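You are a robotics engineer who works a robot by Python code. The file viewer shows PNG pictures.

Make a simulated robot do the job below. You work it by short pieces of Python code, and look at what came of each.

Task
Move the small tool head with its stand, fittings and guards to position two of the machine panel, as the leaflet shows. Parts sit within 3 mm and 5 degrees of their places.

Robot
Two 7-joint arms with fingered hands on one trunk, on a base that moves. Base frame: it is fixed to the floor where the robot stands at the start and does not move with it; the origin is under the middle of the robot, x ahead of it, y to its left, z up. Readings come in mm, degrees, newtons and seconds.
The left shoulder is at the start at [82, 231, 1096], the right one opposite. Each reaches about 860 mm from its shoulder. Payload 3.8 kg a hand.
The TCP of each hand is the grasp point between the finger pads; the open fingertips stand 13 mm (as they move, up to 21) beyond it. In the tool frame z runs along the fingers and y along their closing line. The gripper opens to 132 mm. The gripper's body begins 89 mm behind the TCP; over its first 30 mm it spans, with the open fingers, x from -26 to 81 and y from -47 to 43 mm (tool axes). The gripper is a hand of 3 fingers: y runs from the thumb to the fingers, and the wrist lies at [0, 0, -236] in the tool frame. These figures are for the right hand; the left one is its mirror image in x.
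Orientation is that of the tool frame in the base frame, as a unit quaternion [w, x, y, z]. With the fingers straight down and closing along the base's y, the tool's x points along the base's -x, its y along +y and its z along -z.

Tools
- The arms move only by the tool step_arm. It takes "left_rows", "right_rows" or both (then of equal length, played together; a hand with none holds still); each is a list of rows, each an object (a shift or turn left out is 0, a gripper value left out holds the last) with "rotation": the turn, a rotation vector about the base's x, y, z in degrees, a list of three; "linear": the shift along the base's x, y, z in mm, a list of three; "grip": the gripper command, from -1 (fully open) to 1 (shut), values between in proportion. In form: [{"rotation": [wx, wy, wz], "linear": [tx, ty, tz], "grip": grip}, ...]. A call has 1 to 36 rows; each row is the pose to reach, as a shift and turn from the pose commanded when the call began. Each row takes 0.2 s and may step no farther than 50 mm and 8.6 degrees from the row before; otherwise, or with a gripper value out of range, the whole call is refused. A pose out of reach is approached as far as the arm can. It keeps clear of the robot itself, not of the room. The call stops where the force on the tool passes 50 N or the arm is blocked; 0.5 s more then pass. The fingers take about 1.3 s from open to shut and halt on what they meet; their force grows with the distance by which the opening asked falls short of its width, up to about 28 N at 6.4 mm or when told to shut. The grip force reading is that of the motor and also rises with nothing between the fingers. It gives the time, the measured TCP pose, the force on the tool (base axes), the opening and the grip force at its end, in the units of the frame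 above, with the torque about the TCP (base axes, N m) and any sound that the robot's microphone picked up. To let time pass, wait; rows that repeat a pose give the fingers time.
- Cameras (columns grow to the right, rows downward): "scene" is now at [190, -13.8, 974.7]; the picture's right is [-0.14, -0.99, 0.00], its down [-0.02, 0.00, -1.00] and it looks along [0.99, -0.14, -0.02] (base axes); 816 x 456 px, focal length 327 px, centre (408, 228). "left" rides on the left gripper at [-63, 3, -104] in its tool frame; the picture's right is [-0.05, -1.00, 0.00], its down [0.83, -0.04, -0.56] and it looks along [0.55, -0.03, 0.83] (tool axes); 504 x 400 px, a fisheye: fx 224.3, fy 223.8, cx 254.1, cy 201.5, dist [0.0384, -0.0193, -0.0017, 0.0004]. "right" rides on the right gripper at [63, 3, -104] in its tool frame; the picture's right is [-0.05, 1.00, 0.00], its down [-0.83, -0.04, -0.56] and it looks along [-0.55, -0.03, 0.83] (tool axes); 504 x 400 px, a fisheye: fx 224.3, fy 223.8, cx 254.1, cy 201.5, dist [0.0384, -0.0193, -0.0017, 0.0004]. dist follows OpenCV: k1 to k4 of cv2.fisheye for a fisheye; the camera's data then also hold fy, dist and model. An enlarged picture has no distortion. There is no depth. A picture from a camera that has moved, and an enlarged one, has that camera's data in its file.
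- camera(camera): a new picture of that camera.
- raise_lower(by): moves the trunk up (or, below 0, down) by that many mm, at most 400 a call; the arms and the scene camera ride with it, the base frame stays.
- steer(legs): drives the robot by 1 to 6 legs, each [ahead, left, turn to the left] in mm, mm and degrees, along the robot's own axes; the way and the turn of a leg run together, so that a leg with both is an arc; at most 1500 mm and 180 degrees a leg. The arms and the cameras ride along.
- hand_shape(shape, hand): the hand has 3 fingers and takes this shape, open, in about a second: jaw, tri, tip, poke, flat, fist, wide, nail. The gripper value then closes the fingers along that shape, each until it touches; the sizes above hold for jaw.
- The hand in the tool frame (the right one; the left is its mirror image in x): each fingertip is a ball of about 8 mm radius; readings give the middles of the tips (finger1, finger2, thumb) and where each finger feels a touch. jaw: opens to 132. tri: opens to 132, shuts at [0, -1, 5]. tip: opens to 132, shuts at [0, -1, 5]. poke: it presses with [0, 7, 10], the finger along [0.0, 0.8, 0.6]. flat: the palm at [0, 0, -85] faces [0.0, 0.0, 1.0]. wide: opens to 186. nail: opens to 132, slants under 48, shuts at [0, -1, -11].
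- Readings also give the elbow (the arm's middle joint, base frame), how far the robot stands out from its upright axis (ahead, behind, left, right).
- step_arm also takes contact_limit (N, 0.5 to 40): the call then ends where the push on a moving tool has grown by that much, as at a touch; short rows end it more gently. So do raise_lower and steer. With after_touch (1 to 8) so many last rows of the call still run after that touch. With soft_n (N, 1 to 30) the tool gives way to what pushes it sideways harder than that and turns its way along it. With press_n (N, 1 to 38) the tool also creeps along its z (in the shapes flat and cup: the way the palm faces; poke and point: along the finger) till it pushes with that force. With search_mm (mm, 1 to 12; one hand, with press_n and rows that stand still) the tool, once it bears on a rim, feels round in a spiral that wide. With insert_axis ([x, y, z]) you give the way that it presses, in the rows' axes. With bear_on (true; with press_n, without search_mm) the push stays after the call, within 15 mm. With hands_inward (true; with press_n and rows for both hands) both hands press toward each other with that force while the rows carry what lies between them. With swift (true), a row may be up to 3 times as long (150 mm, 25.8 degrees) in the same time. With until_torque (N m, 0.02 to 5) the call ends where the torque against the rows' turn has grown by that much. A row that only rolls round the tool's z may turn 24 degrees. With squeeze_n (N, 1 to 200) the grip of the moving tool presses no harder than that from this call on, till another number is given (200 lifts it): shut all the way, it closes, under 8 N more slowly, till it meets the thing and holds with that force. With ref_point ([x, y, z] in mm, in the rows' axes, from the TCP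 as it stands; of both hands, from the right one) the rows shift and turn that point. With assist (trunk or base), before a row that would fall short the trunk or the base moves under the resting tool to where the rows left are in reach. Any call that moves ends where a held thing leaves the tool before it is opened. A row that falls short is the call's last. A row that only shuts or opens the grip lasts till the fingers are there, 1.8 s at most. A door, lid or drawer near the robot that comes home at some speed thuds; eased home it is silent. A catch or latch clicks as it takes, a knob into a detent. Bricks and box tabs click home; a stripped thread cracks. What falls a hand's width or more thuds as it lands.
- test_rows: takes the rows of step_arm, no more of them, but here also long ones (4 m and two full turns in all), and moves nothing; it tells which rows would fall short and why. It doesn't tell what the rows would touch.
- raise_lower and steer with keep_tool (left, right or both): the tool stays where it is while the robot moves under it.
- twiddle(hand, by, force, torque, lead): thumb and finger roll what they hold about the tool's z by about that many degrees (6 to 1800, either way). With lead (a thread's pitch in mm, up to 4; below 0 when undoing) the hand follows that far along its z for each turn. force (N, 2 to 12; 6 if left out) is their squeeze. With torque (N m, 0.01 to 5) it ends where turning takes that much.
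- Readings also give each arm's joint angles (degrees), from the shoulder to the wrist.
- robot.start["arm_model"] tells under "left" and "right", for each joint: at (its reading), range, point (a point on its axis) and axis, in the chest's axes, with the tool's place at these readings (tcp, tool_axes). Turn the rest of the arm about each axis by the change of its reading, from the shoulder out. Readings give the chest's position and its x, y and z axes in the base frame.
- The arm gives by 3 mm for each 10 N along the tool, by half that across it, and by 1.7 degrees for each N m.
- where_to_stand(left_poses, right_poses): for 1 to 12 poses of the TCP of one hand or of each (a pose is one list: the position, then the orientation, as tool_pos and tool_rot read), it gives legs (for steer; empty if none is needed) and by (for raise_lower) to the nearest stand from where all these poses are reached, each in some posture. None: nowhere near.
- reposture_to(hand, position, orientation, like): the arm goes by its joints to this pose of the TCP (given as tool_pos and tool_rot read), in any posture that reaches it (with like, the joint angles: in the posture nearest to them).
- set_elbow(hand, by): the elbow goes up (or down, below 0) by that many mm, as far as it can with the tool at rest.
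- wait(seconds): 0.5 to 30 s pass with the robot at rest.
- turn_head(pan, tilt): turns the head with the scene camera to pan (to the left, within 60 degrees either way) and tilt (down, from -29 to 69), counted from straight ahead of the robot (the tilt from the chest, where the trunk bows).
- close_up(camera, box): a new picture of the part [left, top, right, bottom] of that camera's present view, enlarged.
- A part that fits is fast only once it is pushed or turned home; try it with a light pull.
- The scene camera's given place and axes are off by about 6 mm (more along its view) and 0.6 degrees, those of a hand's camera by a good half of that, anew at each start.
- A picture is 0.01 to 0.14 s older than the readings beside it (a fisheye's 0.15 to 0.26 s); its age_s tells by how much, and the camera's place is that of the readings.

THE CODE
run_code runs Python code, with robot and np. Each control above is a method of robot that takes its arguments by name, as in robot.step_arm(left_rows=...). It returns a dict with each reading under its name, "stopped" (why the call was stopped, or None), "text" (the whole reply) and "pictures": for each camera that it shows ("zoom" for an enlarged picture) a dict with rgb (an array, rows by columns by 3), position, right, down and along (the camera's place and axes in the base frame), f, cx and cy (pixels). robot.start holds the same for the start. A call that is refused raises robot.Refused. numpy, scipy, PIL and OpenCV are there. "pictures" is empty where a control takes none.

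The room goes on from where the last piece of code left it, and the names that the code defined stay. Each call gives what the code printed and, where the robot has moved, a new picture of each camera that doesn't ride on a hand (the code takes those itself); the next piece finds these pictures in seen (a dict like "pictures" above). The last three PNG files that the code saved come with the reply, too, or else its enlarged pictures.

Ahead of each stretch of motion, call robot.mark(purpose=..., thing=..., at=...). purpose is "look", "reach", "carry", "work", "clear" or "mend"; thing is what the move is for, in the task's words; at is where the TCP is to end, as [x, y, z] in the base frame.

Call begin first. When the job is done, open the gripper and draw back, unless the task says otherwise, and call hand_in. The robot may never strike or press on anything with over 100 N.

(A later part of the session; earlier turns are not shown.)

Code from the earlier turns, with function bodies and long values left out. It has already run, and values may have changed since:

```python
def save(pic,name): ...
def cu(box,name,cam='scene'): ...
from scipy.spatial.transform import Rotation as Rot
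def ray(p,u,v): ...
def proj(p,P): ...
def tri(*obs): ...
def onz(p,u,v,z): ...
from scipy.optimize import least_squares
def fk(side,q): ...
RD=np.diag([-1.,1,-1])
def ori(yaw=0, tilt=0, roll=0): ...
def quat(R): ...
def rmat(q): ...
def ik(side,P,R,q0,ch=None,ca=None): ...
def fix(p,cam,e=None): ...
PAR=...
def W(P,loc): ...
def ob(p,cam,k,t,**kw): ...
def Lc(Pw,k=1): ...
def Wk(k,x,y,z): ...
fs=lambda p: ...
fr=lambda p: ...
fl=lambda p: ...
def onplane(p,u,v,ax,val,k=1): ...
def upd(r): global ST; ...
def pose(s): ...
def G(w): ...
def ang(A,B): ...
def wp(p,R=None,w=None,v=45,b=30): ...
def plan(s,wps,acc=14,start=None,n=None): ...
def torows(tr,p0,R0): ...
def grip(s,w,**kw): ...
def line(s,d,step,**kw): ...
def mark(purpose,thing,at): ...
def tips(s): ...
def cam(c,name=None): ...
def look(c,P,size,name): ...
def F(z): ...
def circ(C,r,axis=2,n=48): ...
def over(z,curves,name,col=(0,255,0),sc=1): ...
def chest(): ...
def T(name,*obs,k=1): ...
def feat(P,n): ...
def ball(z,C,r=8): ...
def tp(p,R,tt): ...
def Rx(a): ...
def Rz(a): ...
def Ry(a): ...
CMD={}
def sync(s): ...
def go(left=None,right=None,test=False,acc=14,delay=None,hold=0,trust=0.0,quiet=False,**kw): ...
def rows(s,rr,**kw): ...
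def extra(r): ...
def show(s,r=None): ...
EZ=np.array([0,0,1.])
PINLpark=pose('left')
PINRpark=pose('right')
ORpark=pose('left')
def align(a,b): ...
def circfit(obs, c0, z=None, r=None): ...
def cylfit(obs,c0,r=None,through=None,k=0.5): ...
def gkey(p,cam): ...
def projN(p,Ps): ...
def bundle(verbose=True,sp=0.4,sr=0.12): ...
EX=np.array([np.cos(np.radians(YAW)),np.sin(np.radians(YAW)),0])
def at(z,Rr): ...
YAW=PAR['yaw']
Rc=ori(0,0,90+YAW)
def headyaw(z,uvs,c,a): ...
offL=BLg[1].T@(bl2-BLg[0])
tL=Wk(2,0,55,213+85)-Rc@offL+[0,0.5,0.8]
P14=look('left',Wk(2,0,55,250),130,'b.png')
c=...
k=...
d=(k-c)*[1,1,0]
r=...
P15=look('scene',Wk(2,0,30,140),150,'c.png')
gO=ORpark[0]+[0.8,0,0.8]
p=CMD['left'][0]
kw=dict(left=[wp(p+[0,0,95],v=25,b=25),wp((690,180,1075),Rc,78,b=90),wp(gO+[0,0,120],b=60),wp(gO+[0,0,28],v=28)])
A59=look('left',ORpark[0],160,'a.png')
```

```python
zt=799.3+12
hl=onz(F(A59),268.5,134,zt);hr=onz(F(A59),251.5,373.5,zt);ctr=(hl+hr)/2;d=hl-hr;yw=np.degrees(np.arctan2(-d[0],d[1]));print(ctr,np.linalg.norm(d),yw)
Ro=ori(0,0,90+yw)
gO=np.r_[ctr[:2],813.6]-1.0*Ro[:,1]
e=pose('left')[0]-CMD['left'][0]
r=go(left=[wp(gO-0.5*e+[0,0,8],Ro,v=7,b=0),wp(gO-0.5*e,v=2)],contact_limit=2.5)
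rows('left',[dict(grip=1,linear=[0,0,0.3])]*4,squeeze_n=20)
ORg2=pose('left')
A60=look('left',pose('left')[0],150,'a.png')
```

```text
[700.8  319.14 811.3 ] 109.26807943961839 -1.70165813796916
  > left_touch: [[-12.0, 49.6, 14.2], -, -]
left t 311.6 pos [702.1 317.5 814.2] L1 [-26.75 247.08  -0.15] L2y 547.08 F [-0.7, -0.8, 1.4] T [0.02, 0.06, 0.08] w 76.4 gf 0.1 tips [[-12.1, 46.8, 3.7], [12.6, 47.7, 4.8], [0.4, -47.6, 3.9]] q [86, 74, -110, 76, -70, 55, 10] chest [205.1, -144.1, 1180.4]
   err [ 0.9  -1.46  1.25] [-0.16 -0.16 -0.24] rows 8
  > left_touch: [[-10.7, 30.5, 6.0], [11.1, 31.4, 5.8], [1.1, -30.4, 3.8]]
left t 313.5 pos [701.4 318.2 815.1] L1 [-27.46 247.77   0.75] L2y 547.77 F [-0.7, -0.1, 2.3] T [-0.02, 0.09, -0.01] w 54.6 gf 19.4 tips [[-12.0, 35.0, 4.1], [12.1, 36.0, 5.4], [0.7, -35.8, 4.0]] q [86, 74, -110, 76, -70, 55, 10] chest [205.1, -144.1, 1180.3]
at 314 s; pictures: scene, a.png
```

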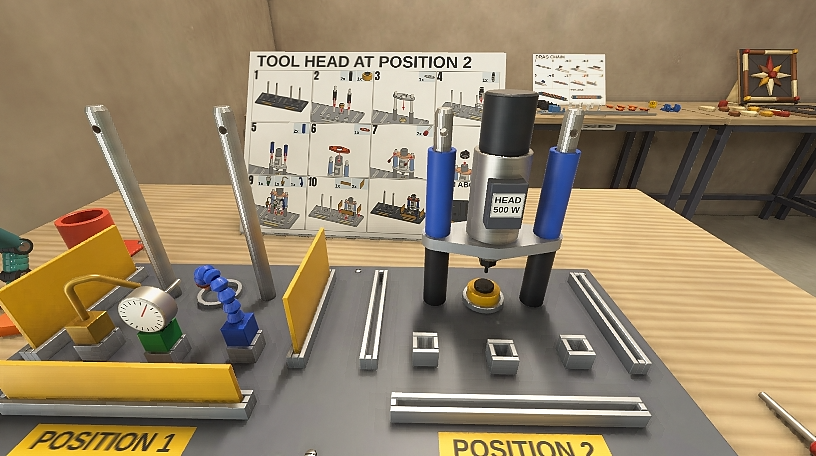

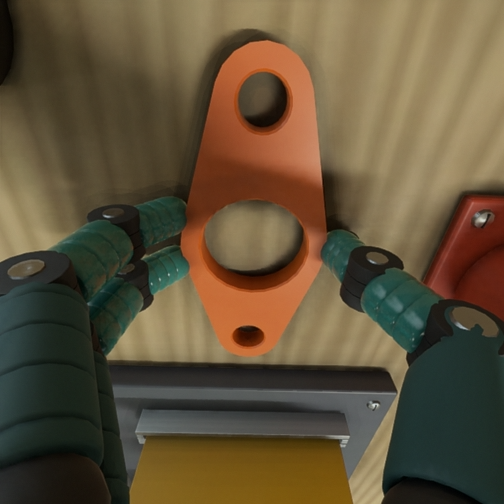

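```python
mark('carry','orange top plate',Wk(2,0,0,188))
go(left=[wp(CMD['left'][0]+[0,0,25],v=6)])
A61=look('left',pose('left')[0],150,'a.png')
```

```text
> left_touch: [[-10.6, 30.1, 5.0], [11.5, 30.2, 5.4], [0.9, -30.7, 3.1]]
left t 314.9 pos [701.6 318.5 837.5] L1 [-27.27 248.07  23.15] L2y 548.07 F [0.1, -0.4, -1.2] T [0.0, -0.01, 0.01] w 54.6 gf 20.2 tips [[-12.0, 35.0, 4.1], [12.1, 36.0, 5.4], [0.7, -35.8, 4.0]] q [89, 76, -109, 78, -70, 57, 10] chest [205.4, -143.9, 1180.3]
   err [ 0.4  -0.46 -0.75] [-0.16 -0.16 -0.41] rows 5
at 315 s; pictures: scene, a.png
```

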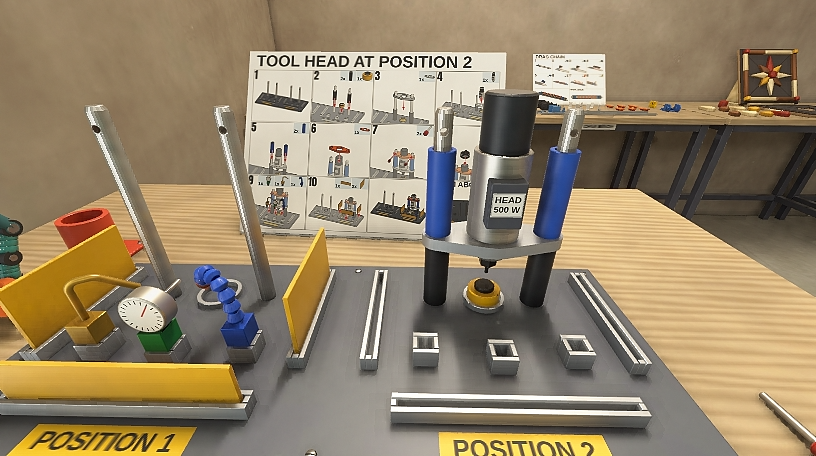

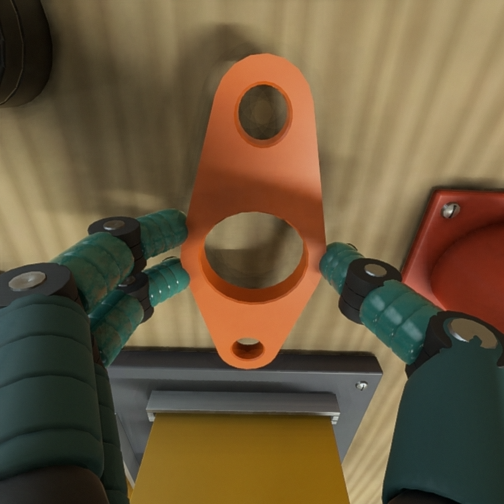

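```python
tgt=Wk(2,0.6,-0.8,243)
p=CMD['left'][0]
kw=dict(left=[wp((702,318,1085),Rc,v=42,b=75),wp(tgt+[0,50,24],v=42,b=30),wp(tgt+[0,0,10],v=12,b=6),wp(tgt,v=4)])
go(**kw,test=True);go(**kw,hold=1)
A62=look('left',pose('left')[0],150,'b.png')
A63=look('scene',Wk(2,0,0,220),95,'c.png')
```

```text
27 rows: every row is in reach
left fingertips at the last pose, as now bent (base frame): [[686.0, -219.0, 1053.0], [685.0, -243.0, 1053.0], [757.0, -232.0, 1054.0]]
  > left_touch: [[-10.2, 30.5, 4.9], [11.6, 31.2, 5.2], [1.9, -29.6, 4.9]]
left t 320.9 pos [ 722.2 -230.7 1057.5] L1 [   2.34 -300.72  243.15] L2y -0.72 F [0.3, -0.2, -1.1] T [0.01, -0.01, -0.03] w 54.4 gf 19.6 tips [[-12.0, 35.0, 4.1], [12.1, 36.0, 5.4], [0.3, -35.1, 4.2]] q [122, 16, -96, 54, -58, 84, 57] chest [204.6, -144.9, 1179.0]
   err [1.74 0.06 0.15] [-0.08 -0.24 -0.19] rows 28
at 321 s; pictures: scene, b.png, c.png
```

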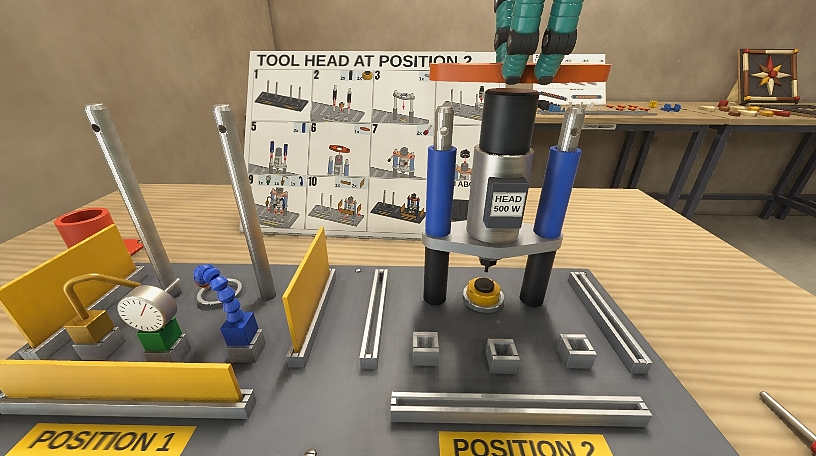

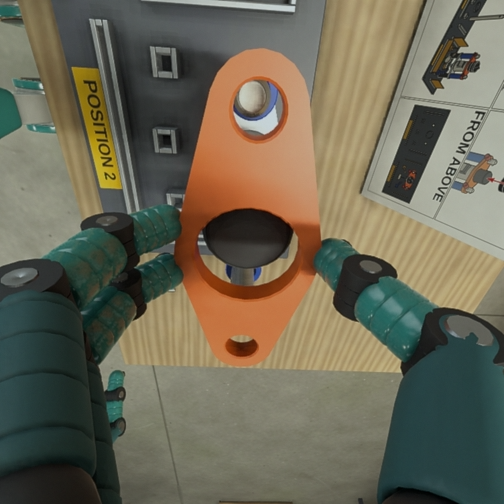

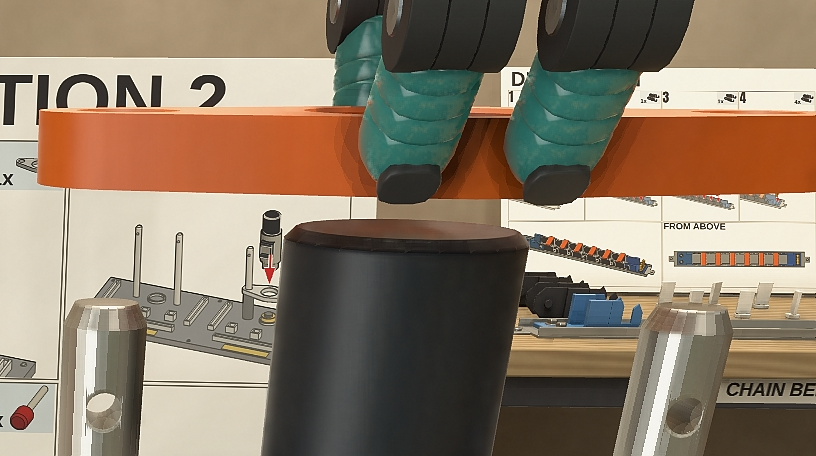

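```python
hL=T('holeL',(F(A63),131,109),(F(A62),261,109),k=2);hR=T('holeR',(F(A63),737,113),(F(A62),241.5,346),k=2)
cL=T('colL',(F(A63),105,301),(F(A62),252,97),k=2)
nk,_=cylfit([(A63,[(282,260),(263,440),(525,265),(497,440)]),(A62,[(204,236),(294,238)])],Wk(2,0,0,221),r=21.7,k=200);print('neck',Lc(nk,2))
ctr=(hL+hR)/2;d=hL-hR;yw=np.degrees(np.arctan2(-d[0],d[1]))-YAW;rl=np.degrees(np.arcsin(d[2]/110));print(Lc(ctr,2),np.linalg.norm(d),'yaw',yw,'roll',rl)
```

```text
holeL [  1.98  52.88 239.68] [0.6, 0.6]
holeR [  0.33 -55.91 240.22] [0.9, 0.9]
colL [ -0.53  55.16 207.4 ] [0.1, 0.1]
cyl centre [ 721.03 -230.2  1035.35] lean deg [-0.01 -0.05] res [ 0.6  0.5 -0.4  0.3 -1.7 -2. ]
neck [  1.17  -0.24 221.  ]
[  1.15  -1.51 239.95] 108.80073560738425 yaw -0.867223642308878 roll -0.2804044334728776
at 321 s; pictures: none, as the robot has not moved
```

```python
p,R=CMD['left'];p2=p+[-1.6,1.5,0];R2=Rz(0.9)@R
r=go(left=[wp(p2+[0,0,-2],R2,v=2,b=1),wp(p2+[0,0,-46],v=3.5,b=0),wp(p2+[0,0,-60],v=1.7)],contact_limit=5)
A62=look('left',pose('left')[0],150,'b.png')
A63=look('scene',Wk(2,0,0,190),105,'c.png')
```

```text
> left_touch: [[-10.7, 29.4, 4.7], [11.2, 29.9, 4.7], [0.8, -30.2, 3.2]]
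  > stopped in row 24 (left hand): the force on the tool changed by as much as was asked; the commanded pose now lies on the row's line, as far along as the tool got
  STOPPED
left t 326.4 pos [ 720.5 -228.  1001.2] L1 [   0.6  -298.04  186.85] L2y 1.96 F [0.3, 1.2, 1.0] T [-0.01, 0.06, 0.02] w 53.9 gf 20.1 tips [[-12.0, 35.0, 4.1], [12.1, 36.0, 5.4], [0.4, -35.7, 3.6]] q [118, 16, -98, 58, -61, 78, 60] chest [204.6, -144.8, 1178.9]
   err [1.64 1.26 3.85] [-0.   -0.32 -0.12] rows 24
at 326 s; pictures: scene, b.png, c.png
```

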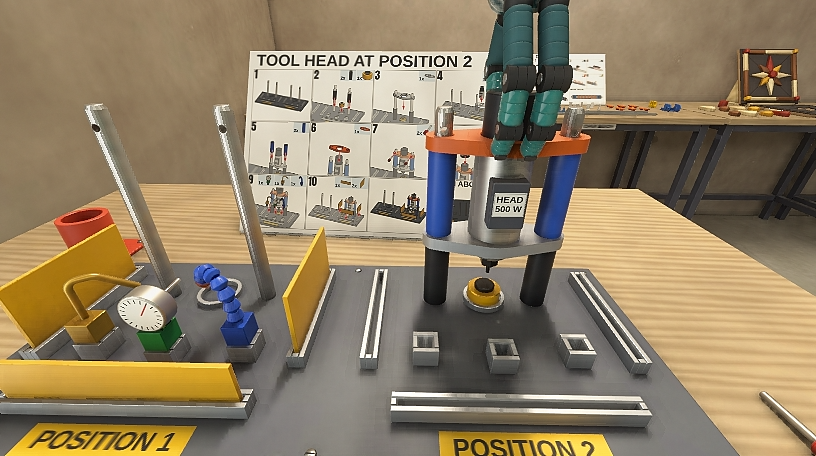

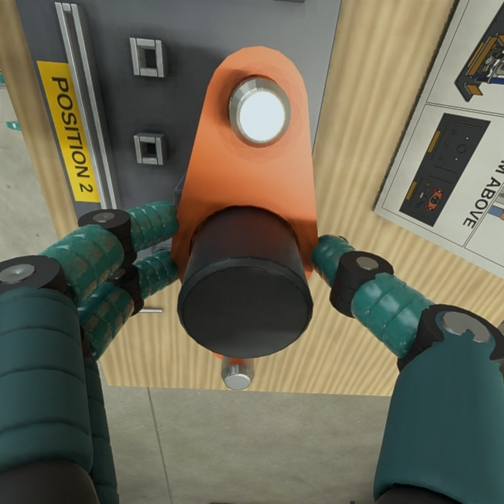

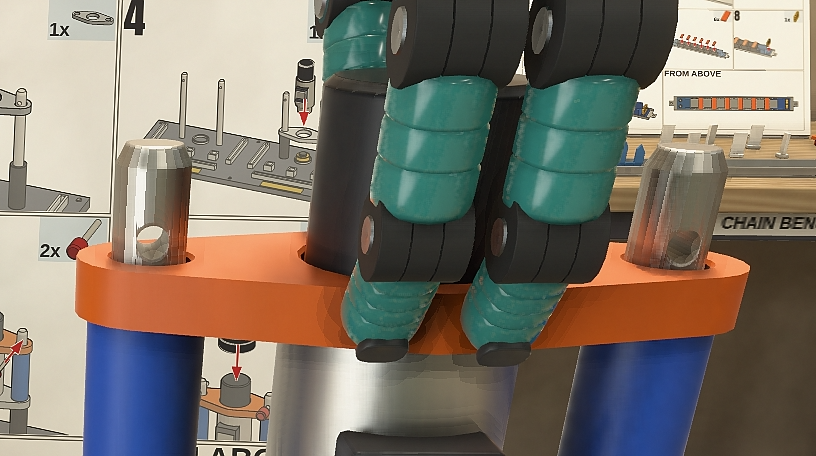

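```python
mark('clear','orange top plate',CMD['left'][0]+[0,0,80])
rows('left',[dict(grip=G(72))]*2)
A64=look('scene',Wk(2,0,0,190),105,'c.png')
p=CMD['left'][0]
RLp=PINLpark[1];RRp=PINRpark[1]
mark('reach','locking pins',PINLpark[0])
go(left=[wp(p+[0,0,80],v=25,b=25),wp((610,30,1075),Rz(45)@RD,b=90),wp(PINLpark[0]+[0,-10,140],RLp)])
for s in ('left','right'): r=upd(robot.hand_shape(shape='tip',hand=s));extra(r)
go(left=[wp(PINLpark[0]+[0,0,28],RLp,28,v=16)],right=[wp(PINRpark[0]+[0,0,28],RRp,28,v=16)],hold=2)
A65=look('left',np.array([562,280,808.]),110,'a.png');B22=look('right',np.array([578,-453,808.]),110,'b.png')
B23=look('scene',np.array([578,-453,808.]),90,'c.png')
```

```text
left t 327.7 pos [ 720.4 -228.1 1001.1] L1 [   0.5  -298.15  186.75] L2y 1.85 F [0.5, 0.5, 0.7] T [0.04, -0.01, 0.0] w 70.4 gf 0.0 tips [[-11.7, 43.1, 4.8], [12.0, 42.9, 4.7], [0.2, -44.9, 3.4]] q [118, 16, -98, 58, -61, 78, 60] chest [204.6, -144.9, 1179.0]
left t 331.8 pos [539.7 271.7 955.8] L1 [-188.38  198.62  141.45] L2y 498.62 F [0.1, -0.1, 0.6] T [0.01, 0.02, -0.02] w 70.5 gf 0.0 tips [[-11.7, 43.1, 4.8], [12.0, 42.9, 4.7], [0.2, -44.9, 3.4]] q [97, 108, -99, 130, -91, 72, -50] chest [204.7, -144.9, 1178.8]
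   err [-1.4 -3.5  0.5] [ 0.01  0.23 -0.1 ] rows 19
left t 336.3 pos [541.7 281.6 843.6] L1 [-186.54  208.55   29.25] L2y 508.55 F [0.0, 0.0, -0.6] T [0.01, 0.01, 0.01] w 25.3 gf 0.1 tips [[-11.9, 15.9, 4.1], [11.6, 16.0, 2.1], [-0.1, -18.7, 2.2]] q [86, 98, -109, 124, -105, 55, -43] chest [203.0, -143.5, 1179.6]
   err [ 0.6 -3.6  0.3] [0.12 0.11 0.01] rows 11
right t 336.3 pos [ 557.6 -456.1  843.1] L1 [-158.54 -528.79   28.75] L2y -228.79 F [-0.6, 0.3, 0.5] T [-0.01, -0.03, -0.01] w 29.2 gf 0.0 tips [[11.5, 17.9, 4.3], [-12.1, 19.9, 3.8], [0.5, -23.0, 3.0]] q [62, 86, -75, 124, 82, -66, -55] chest [203.0, -143.5, 1179.6]
   err [ 2.1 -1.4 -0.1] [-0.45 -0.09  0.45] rows 11
at 336 s; pictures: scene, a.png, b.png, c.png
```

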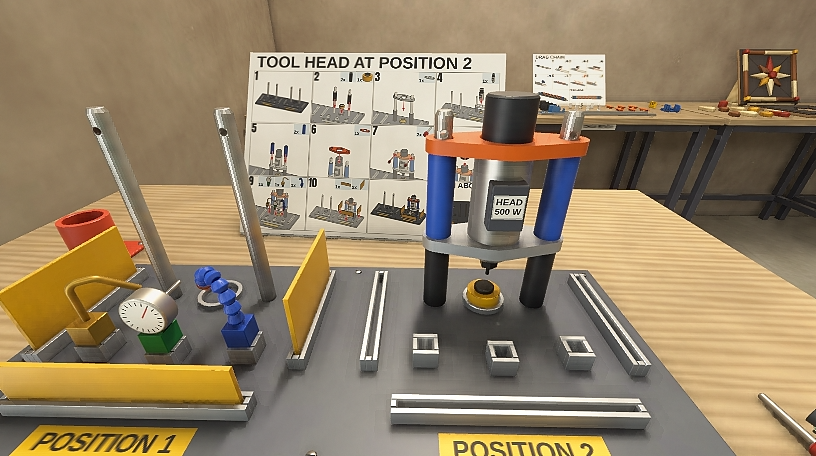

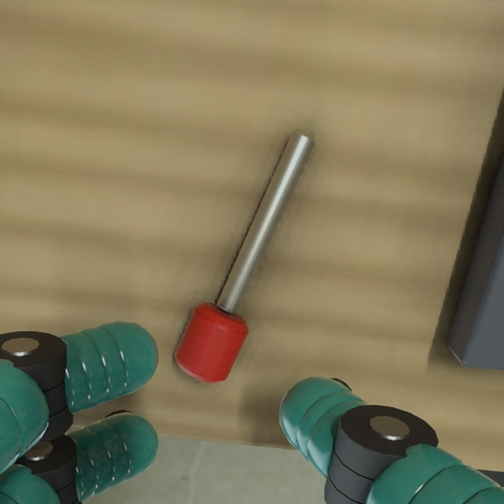

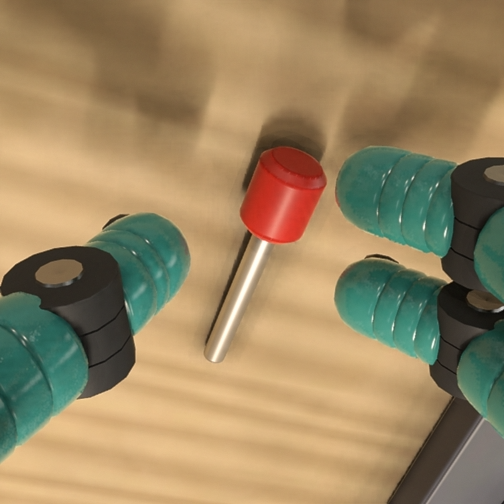

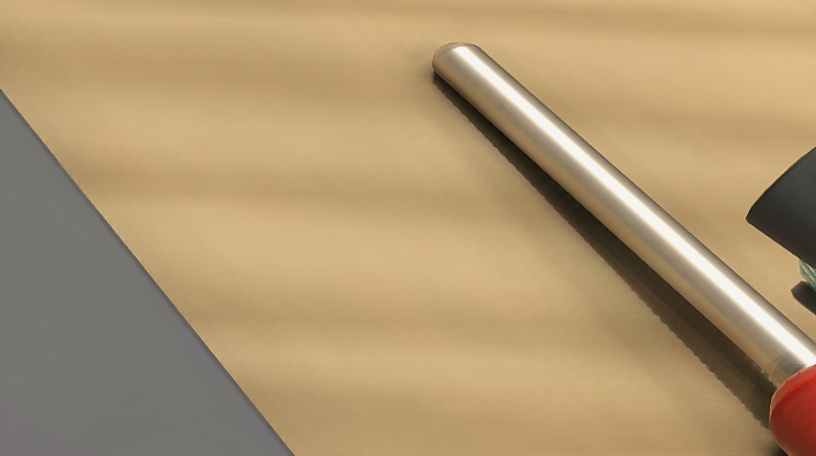

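```python
PL=64.5
def pinfit(f0,t0,sil=(),pts=(),prior=None):
    # sil: (pic, pixels, radius); pts: (pic, pixel, s along the pin)
    S=[(*ray(F(z),u,v),r) for z,uv,r in sil for u,v in uv];Q=[(*ray(F(z),*uv),s) for z,uv,s in pts]
    d0=(t0-f0)/np.linalg.norm(t0-f0)
    def un(x): return x[:3],np.array([np.cos(x[4])*np.cos(x[3]),np.cos(x[4])*np.sin(x[3]),np.sin(x[4])])
    def f(x):
        c,a=un(x);res=[]
        for o,d,r in S:
            n=np.cross(a,d);n/=np.linalg.norm(n);res.append(abs((c-o)@n)-r)
        for o,d,s in Q:
            v=c+a*s-o;res+=list(v-(v@d)*d)
        if prior: res+=list(prior(c,a))
        return res
    s=least_squares(f,np.r_[f0,np.arctan2(d0[1],d0[0]),np.arcsin(d0[2])]);c,a=un(s.x)
    print('face',c,'tip',c+PL*a,'yaw %.1f pitch %.1f'%(np.degrees(s.x[3])-YAW,np.degrees(s.x[4])),'res',np.round(s.fun,1));return c,a
def pinwire(c,a):
    n=np.cross(a,EZ);n/=np.linalg.norm(n);m=np.cross(n,a);t=np.linspace(0,2*np.pi,33)
    return [c+a*s+r*(np.outer(np.cos(t),n)+np.outer(np.sin(t),m)) for s,r in ((0,6),(2,8),(18,8),(20,3),(PL-1,3),(PL,2))]
TZ=799.5
tab=lambda c,a:[3*((c+18*a)[2]-TZ-8),3*((c+(PL-1)*a)[2]-TZ-3)]
cL,aL=pinfit(np.array([537,290,809.]),np.array([596,269,803.]),sil=[(A65,[(289,140),(218,300),(313,148),(237,306)],3),(A65,[(192,315),(178,350),(247,335),(233,368)],8)],pts=[(A65,(303,135),PL)],prior=tab)
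cR,aR=pinfit(np.array([552,-450,809.]),np.array([615,-455,803.]),sil=[(B22,[(205,350),(250,240),(223,355),(269,245)],3),(B22,[(258,170),(241,210),(323,190),(304,232)],8),(B23,[(440,78),(760,368),(480,48),(810,338)],3)],pts=[(B22,(295,163),0),(B22,(213,356),PL),(B23,(452,58),PL)],prior=tab)
over(A65,pinwire(cL,aL),'a.png',sc=1.5);over(B22,pinwire(cR,aR),'b.png',sc=1.5)
```

```text
face [537.13 291.53 809.47] tip [597.08 268.82 802.39] yaw -19.8 pitch -6.3 res [-0.3  0.   0.2 -0.8 -0.2 -0.4 -0.2  0.2 -0.1 -0.2  0.  -0.   0. ]
face [ 550.15 -450.79  809.35] tip [ 614.17 -453.43  801.95] yaw -1.4 pitch -6.6 res [ 0.2  0.2 -1.1 -1.5 -0.7 -0.3 -0.4 -0.3  1.2  1.7 -1.  -1.6 -1.4  0.6 -0.4 -0.2  0.6 -0.   1.  -0.4  1.2 -0.7 -1.3]
at 336 s; pictures: a.png, b.png
```

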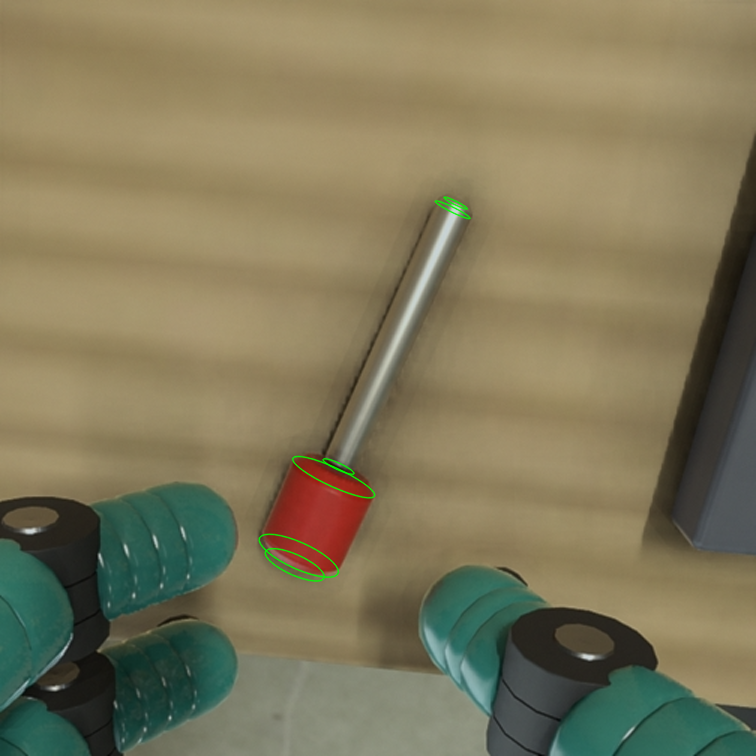

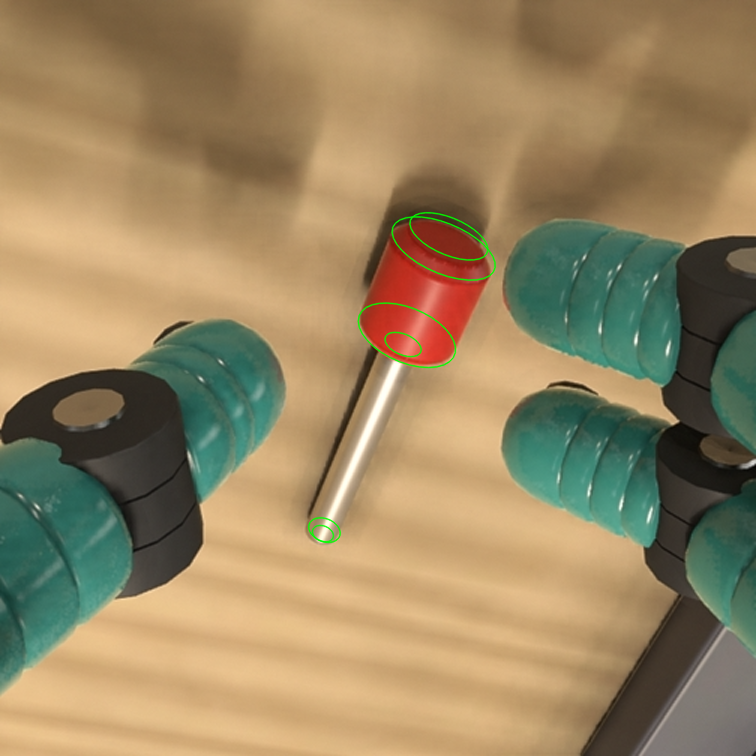

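```python
cR,aR=pinfit(cR,cR+PL*aR,sil=[(B22,[(205,350),(250,240),(223,355),(269,245)],3),(B22,[(258,170),(241,210),(323,190),(304,232)],8)],pts=[(B22,(295,163),0),(B22,(213,356),PL)],prior=tab)
def pingrasp(c,a):
    R=Rz(np.degrees(np.arctan2(a[1],a[0]))+19.5)@RD
    return np.r_[(c-R@np.array([4.6,3.6,0]))[:2],814.5],R
gL,RL=pingrasp(cL,aL);gR,RR=pingrasp(cR,aR);print(gL,gR)
CMD['left']=(CMD['left'][0]+[0.3,-2.8,0],CMD['left'][1]);CMD['right']=(CMD['right'][0]+[1.6,-1.4,0],CMD['right'][1])
go(left=[wp(gL+[0,0,6],RL,27,v=6)],right=[wp(gR+[0,0,6],RR,27,v=6)],hold=1)
```

```text
face [ 550.98 -451.05  809.55] tip [ 614.99 -454.27  802.32] yaw -1.9 pitch -6.4 res [-0.4 -0.2 -0.5 -1.2 -0.9 -0.6 -0.2 -0.  -0.6  0.3 -0.1  0.6 -0.2  0.4  0.1 -0.2]
[541.65 287.83 814.5 ] [ 556.42 -453.18  814.5 ]
left t 338.3 pos [539.8 288.2 819.7] L1 [-188.55  215.12    5.35] L2y 515.12 F [0.1, 0.1, -0.3] T [0.01, -0.01, 0.03] w 26.6 gf 0.1 tips [[-11.8, 21.1, 4.9], [12.0, 21.5, 5.1], [-0.1, -23.2, 4.7]] q [83, 96, -110, 116, -94, 50, -55] chest [203.0, -143.5, 1179.6]
   err [-1.85  0.37 -0.8 ] [0.12 0.11 0.09] rows 9
right t 338.3 pos [ 556.  -454.1  820.1] L1 [-160.17 -526.81    5.75] L2y -226.81 F [-0.1, -0.4, 0.0] T [0.02, -0.03, -0.03] w 27.1 gf 0.1 tips [[12.8, 21.4, 5.0], [-11.8, 21.9, 5.6], [-0.1, -23.2, 4.0]] q [61, 82, -76, 124, 75, -68, -48] chest [203.0, -143.5, 1179.6]
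   err [-0.42 -0.92 -0.4 ] [-0.32 -0.16  0.63] rows 9
at 338 s; pictures: scene
```

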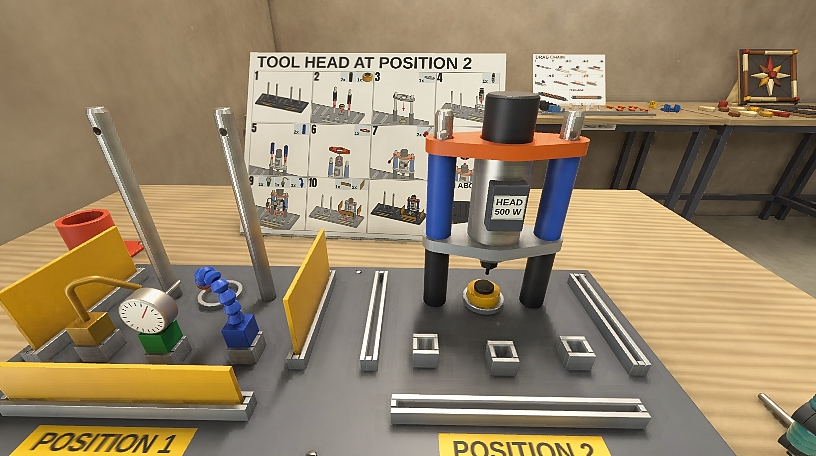

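```python
eL=pose('left')[0]-CMD['left'][0];eR=pose('right')[0]-CMD['right'][0]
go(left=[wp(gL-0.8*eL+[0,0,0.2],v=2)],right=[wp(gR-0.8*eR+[0,0,0.2],v=2)],hold=1)
for s,c,a in (('left',cL,aL),('right',cR,aR)):
    n=np.cross(EZ,a);n/=np.linalg.norm(n);print(s,[np.array([(t-c)@a,(t-c)@n,(t-c)@np.cross(a,n)]).round(1).tolist() for t in tips(s)],pose(s)[1].T@(c-pose(s)[0]))
A65=look('left',np.array([556,284,808.]),90,'a.png');B22=look('right',np.array([572,-453,808.]),90,'b.png')
```

```text
> right_touch: [-, [-12.3, 21.1, 14.6], -]
left t 339.2 pos [540.7 288.8 816.1] L1 [-187.66  215.74    1.75] L2y 515.74 F [-0.1, 0.1, 0.5] T [0.0, -0.01, 0.0] w 26.6 gf 0.1 tips [[-11.8, 21.1, 4.9], [12.0, 21.5, 5.1], [-0.1, -23.2, 4.7]] q [82, 96, -110, 116, -94, 49, -55] chest [202.9, -143.5, 1179.7]
   err [-2.43  1.27  0.76] [0.12 0.11 0.09] rows 4
right t 339.2 pos [ 555.1 -452.4  815.1] L1 [-161.1  -525.13    0.75] L2y -225.13 F [-0.1, -0.6, 1.2] T [0.03, -0.02, 0.0] w 27.1 gf 0.1 tips [[12.8, 21.4, 5.0], [-11.8, 21.9, 5.6], [-0.1, -23.2, 4.0]] q [61, 81, -77, 124, 74, -68, -48] chest [202.9, -143.5, 1179.7]
   err [-1.65  0.05  0.08] [-0.34 -0.05  0.63] rows 4
left [[8.1, 22.6, 2.7], [-14.3, 15.0, 0.0], [11.9, -23.1, 3.2]] [3.61 2.64 6.64]
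right [[-15.1, 14.5, -1.3], [7.7, 23.4, 0.7], [12.0, -22.9, 3.1]] [3.53 2.54 5.54]
at 339 s; pictures: scene, a.png, b.png
```

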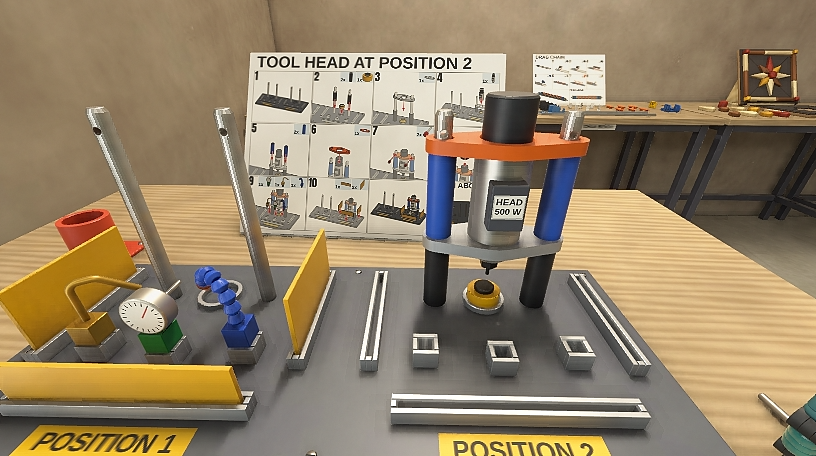

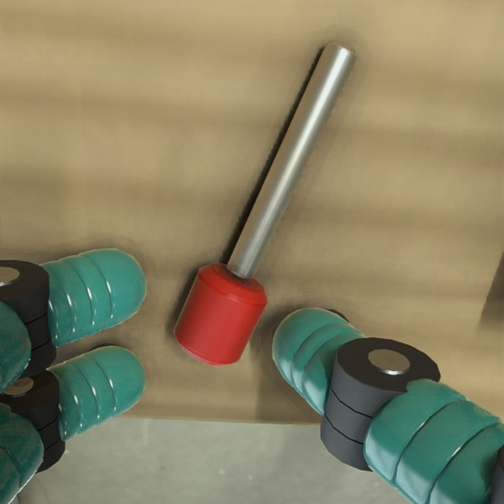

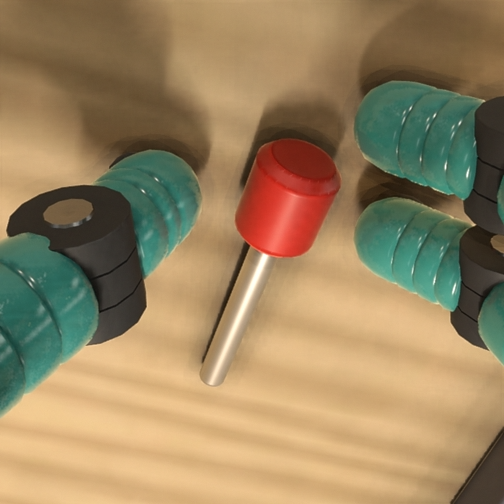

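```python
dl=[0.8,-0.6,-1.0];dr=[0.8,-0.5,0.2]
r=upd(robot.step_arm(left_rows=[dict(linear=dl)]+[dict(grip=1,linear=dl)]*5,right_rows=[dict(linear=dr)]+[dict(grip=1,linear=dr)]*5,squeeze_n=12));extra(r);show('left');show('right')
CMD['left']=(CMD['left'][0]+dl,CMD['left'][1]);CMD['right']=(CMD['right'][0]+dr,CMD['right'][1])
A66=look('left',np.array([556,284,808.]),90,'a.png');B24=look('right',np.array([572,-453,808.]),90,'b.png')
```

```text
> left_touch: [[-9.1, 8.6, 5.6], [6.8, 0.6, 3.9], [-2.9, -5.9, 5.7]]
  > right_touch: [[4.8, 1.4, 4.3], [-8.9, 6.4, 6.6], [-1.9, -7.3, 5.3]]
left t 341.4 pos [541.4 288.5 815.5] L1 [-186.96  215.45    1.15] L2y 515.45 F [-1.0, -0.6, 0.3] T [0.01, 0.01, 0.0] w 6.5 gf 8.6 tips [[-11.8, 13.7, 5.9], [11.8, 4.0, 2.8], [0.3, -12.2, 2.6]] q [82, 95, -110, 116, -94, 49, -55] chest [202.9, -143.6, 1179.6]
right t 341.4 pos [ 558.5 -453.6  814.8] L1 [-157.68 -526.27    0.45] L2y -226.27 F [0.0, 0.4, 0.0] T [-0.01, -0.02, -0.01] w 8.0 gf 9.0 tips [[12.1, 4.0, 3.6], [-12.3, 12.6, 5.4], [0.0, -12.3, 2.4]] q [61, 81, -77, 123, 74, -67, -48] chest [202.9, -143.6, 1179.6]
at 341 s; pictures: scene, a.png, b.png
```

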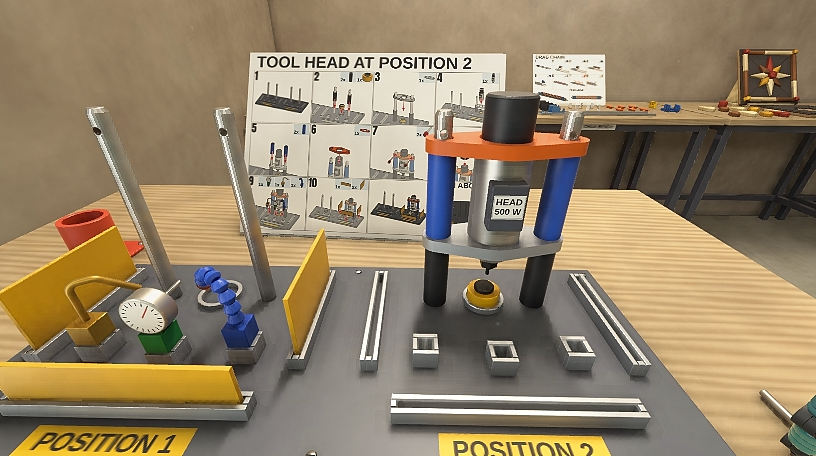

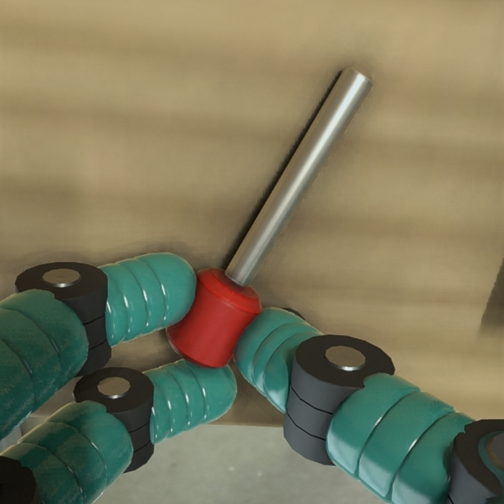

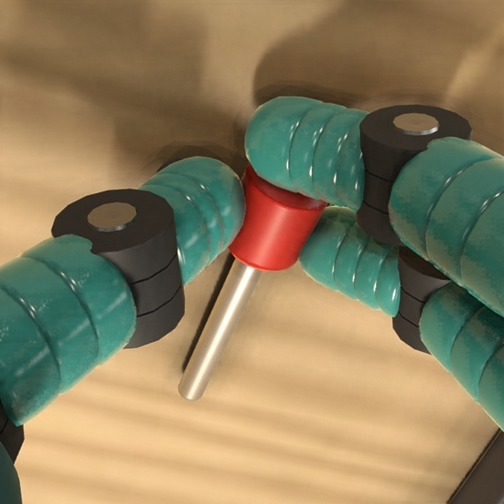

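```python
cL,aL=pinfit(cL,cL+PL*aL,sil=[(A66,[(342,74),(226,270),(369,88),(248,283)],3),(A66,[(169,330),(259,312)],8)],pts=[(A66,(359,73),PL)],prior=tab)
cR,aR=pinfit(cR,cR+PL*aR,sil=[(B24,[(179,382),(234,260),(203,392),(259,270)],3),(B24,[(230,245),(298,255)],8)],pts=[(B24,(190,390),PL)],prior=tab)
PIN={}
for s,c,a in (('left',cL,aL),('right',cR,aR)):
    p,R=pose(s);PIN[s]=(R.T@(c-p),R.T@a);print(s,PIN[s])
def pinpose(s,tip,lean,pitch=0):
    c,a=PIN[s]
    # tool axes: pin axis onto the wanted direction, tool z as near to down as it gets, then lean about the pin
    d=Rz(YAW)@Ry(-pitch)@np.array([1.,0,0]);zt=np.array([0,0,1.])-a[2]*a;zt/=np.linalg.norm(zt);zw=-EZ+d[2]*d;zw/=np.linalg.norm(zw)
    R=Rot.from_rotvec(np.radians(lean)*d).as_matrix()@np.c_[d,zw,np.cross(d,zw)]@np.c_[a,zt,np.cross(a,zt)].T
    return tip-R@(c+PL*a),R
tR,RR=pinpose('right',Wk(2,-32,-55,190),25)
tL,RL=pinpose('left',Wk(2,-32,55,190),-10)
mark('carry','right locking pin',tR+58*EX)
pl,pr=CMD['left'][0],CMD['right'][0]
kw=dict(right=[wp(pr+[0,0,12],v=6,b=0),wp(pr+[5,10,170],v=35,b=80),wp(tR+[-25,-15,4],RR,v=30,b=20),wp(tR,v=8)],left=[wp(pl+[0,0,12],v=6,b=0),wp(pl+[5,-15,190],v=35,b=80),wp(tL+[-10,150,25],RL,v=30)])
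go(**kw,test=True);go(**kw,hold=1)
B25=look('right',Wk(2,-45,-55,190),100,'b.png');B26=look('scene',Wk(2,-35,-55,192),70,'c.png');B27=look('left',Wk(2,-35,-55,192),130,'a.png')
```

```text
face [536.04 295.45 809.46] tip [593.09 266.21 802.39] yaw -26.2 pitch -6.3 res [-0.4 -0.  -0.1 -0.6 -0.8 -0.5 -0.  -0.   0.  -0.   0. ]
face [ 553.42 -450.26  809.44] tip [ 617.23 -456.44  802.39] yaw -4.6 pitch -6.3 res [ 0.   0.5 -0.  -1.2 -2.6 -0.9 -0.  -0.1 -0.  -0.1  0. ]
left (array([5.53, 6.81, 6.05]), array([-0.9 , -0.43,  0.11]))
right (array([3.87, 4.73, 5.32]), array([-0.92, -0.38,  0.11]))
19 rows: every row is in reach
left fingertips at the last pose, as now bent (base frame): [[626.0, -10.0, 1029.0], [608.0, -28.0, 1033.0], [625.0, -37.0, 1036.0]]
right fingertips at the last pose, as now bent (base frame): [[615.0, -288.0, 1003.0], [633.0, -272.0, 1011.0], [632.0, -299.0, 1001.0]]
  > left_touch: [[-8.7, 7.6, 6.2], [5.5, 0.5, 4.0], [-1.3, -6.1, 4.9]]
  > right_touch: [[5.1, 2.1, 5.6], [-9.6, 6.2, 6.4], [-2.6, -6.4, 4.9]]
left t 345.7 pos [ 621.   -25.2 1037.9] L1 [-102.22  -96.9   223.55] L2y 203.10 F [-0.8, 0.9, -0.1] T [-0.01, 0.0, 0.0] w 5.5 gf 12.4 tips [[-11.8, 13.7, 5.9], [11.7, 3.1, 2.7], [0.3, -12.2, 2.6]] q [115, 68, -93, 120, -73, 66, 8] chest [207.3, -143.5, 1178.5]
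   err [-0.48  0.76  1.13] [ 0.13  0.09 -0.19] rows 20
right t 345.7 pos [ 627.3 -289.7 1008.1] L1 [ -91.58 -361.27  193.75] L2y -61.27 F [-1.2, -0.7, 0.0] T [0.0, -0.05, -0.02] w 6.8 gf 8.1 tips [[12.3, 4.6, 4.7], [-12.5, 12.5, 4.8], [0.0, -12.3, 2.4]] q [80, 77, -62, 123, 101, -65, -48] chest [207.3, -143.5, 1178.5]
   err [ 0.14 -1.18 -0.38] [-0.35 -0.34  0.33] rows 20
at 346 s; pictures: scene, b.png, c.png, a.png
```

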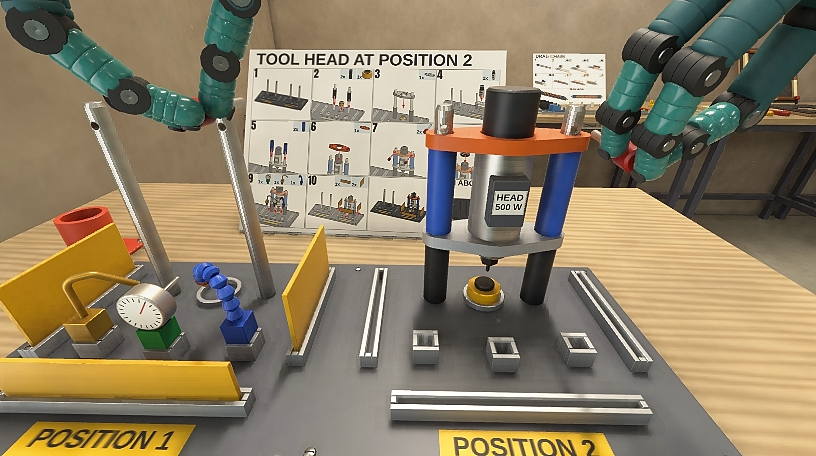

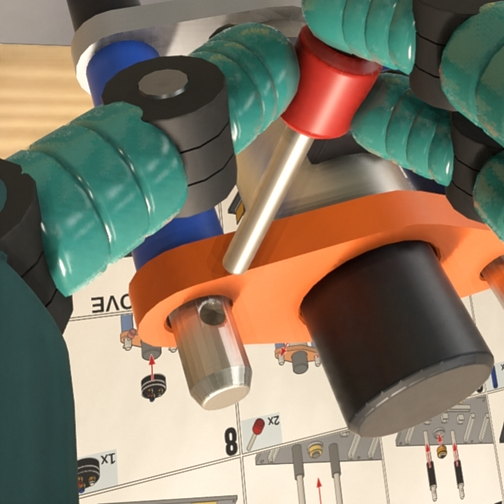

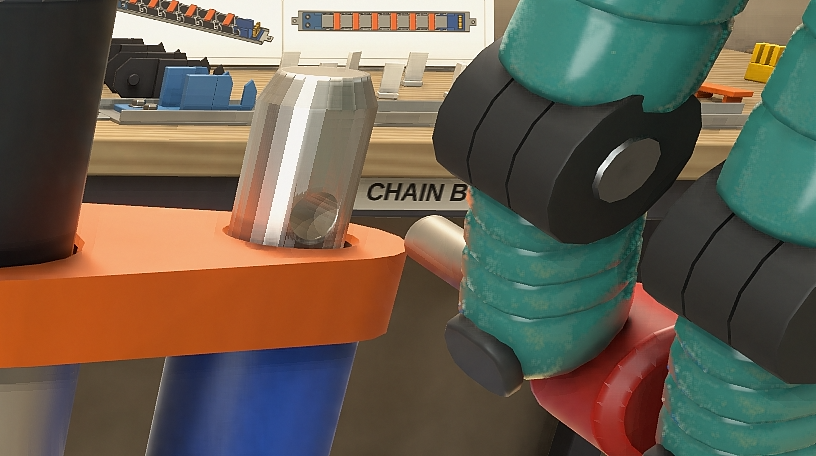

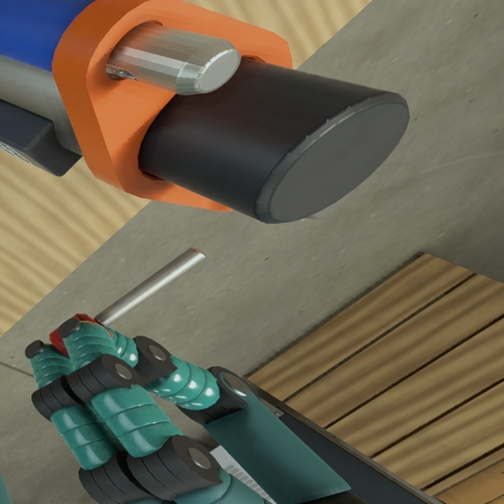

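```python
p,R=pose('right');c0=p+R@PIN['right'][0];a0=R@PIN['right'][1]
c,a=pinfit(c0,c0+PL*a0,sil=[(B25,[(223,262),(283,135),(243,270),(307,142)],3),(B26,[(432,216),(463,231),(409,253),(458,288)],3),(B27,[(190,249),(97,316),(204,259),(108,327)],3),(B26,[(535,397),(595,450)],8),(B25,[(283,118),(349,127)],8)],pts=[(B25,(232,267),PL),(B26,(416,231),PL),(B27,(198,253),PL)])
print('pred',Lc(c0+PL*a0,2),'fit',Lc(c+PL*a,2),'face',Lc(c,2))
tp2=T('tip',(F(B25),232,267),(F(B26),416,231),k=2)
hole=T('hole',(F(B25),213,311),(F(B26),317,218),k=2)
T('top',(F(B25),225,400),(F(B26),325,74),k=2)
over(B25,pinwire(c,a),'a.png',sc=1.5);over(B26,pinwire(c,a)+[circ(hole,4,0)],'b.png')
```

```text
face [ 620.78 -283.56 1002.5 ] tip [ 685.05 -287.86 1005.89] yaw -2.9 pitch 3.0 res [ 0.1  0.5 -1.3 -1.8 -1.5 -1.1  0.5  0.8 -1.9 -1.6  1.5  1.2  0.6  1.3 -3.1 -1.2  0.4  0.3  0.8 -1.  -1.8  0.   0.6  0.6 -1.5]
pred [-31.85 -55.85 189.95] fit [-33.86 -58.47 191.54] face [-98.19 -55.23 188.15]
tip [-32.08 -57.56 190.46] [1.0, 1.0]
hole [ -8.98 -55.01 187.9 ] [0.5, 0.5]
top [ -0.18 -55.28 206.68] [0.1, 0.1]
at 346 s; pictures: a.png, b.png
```

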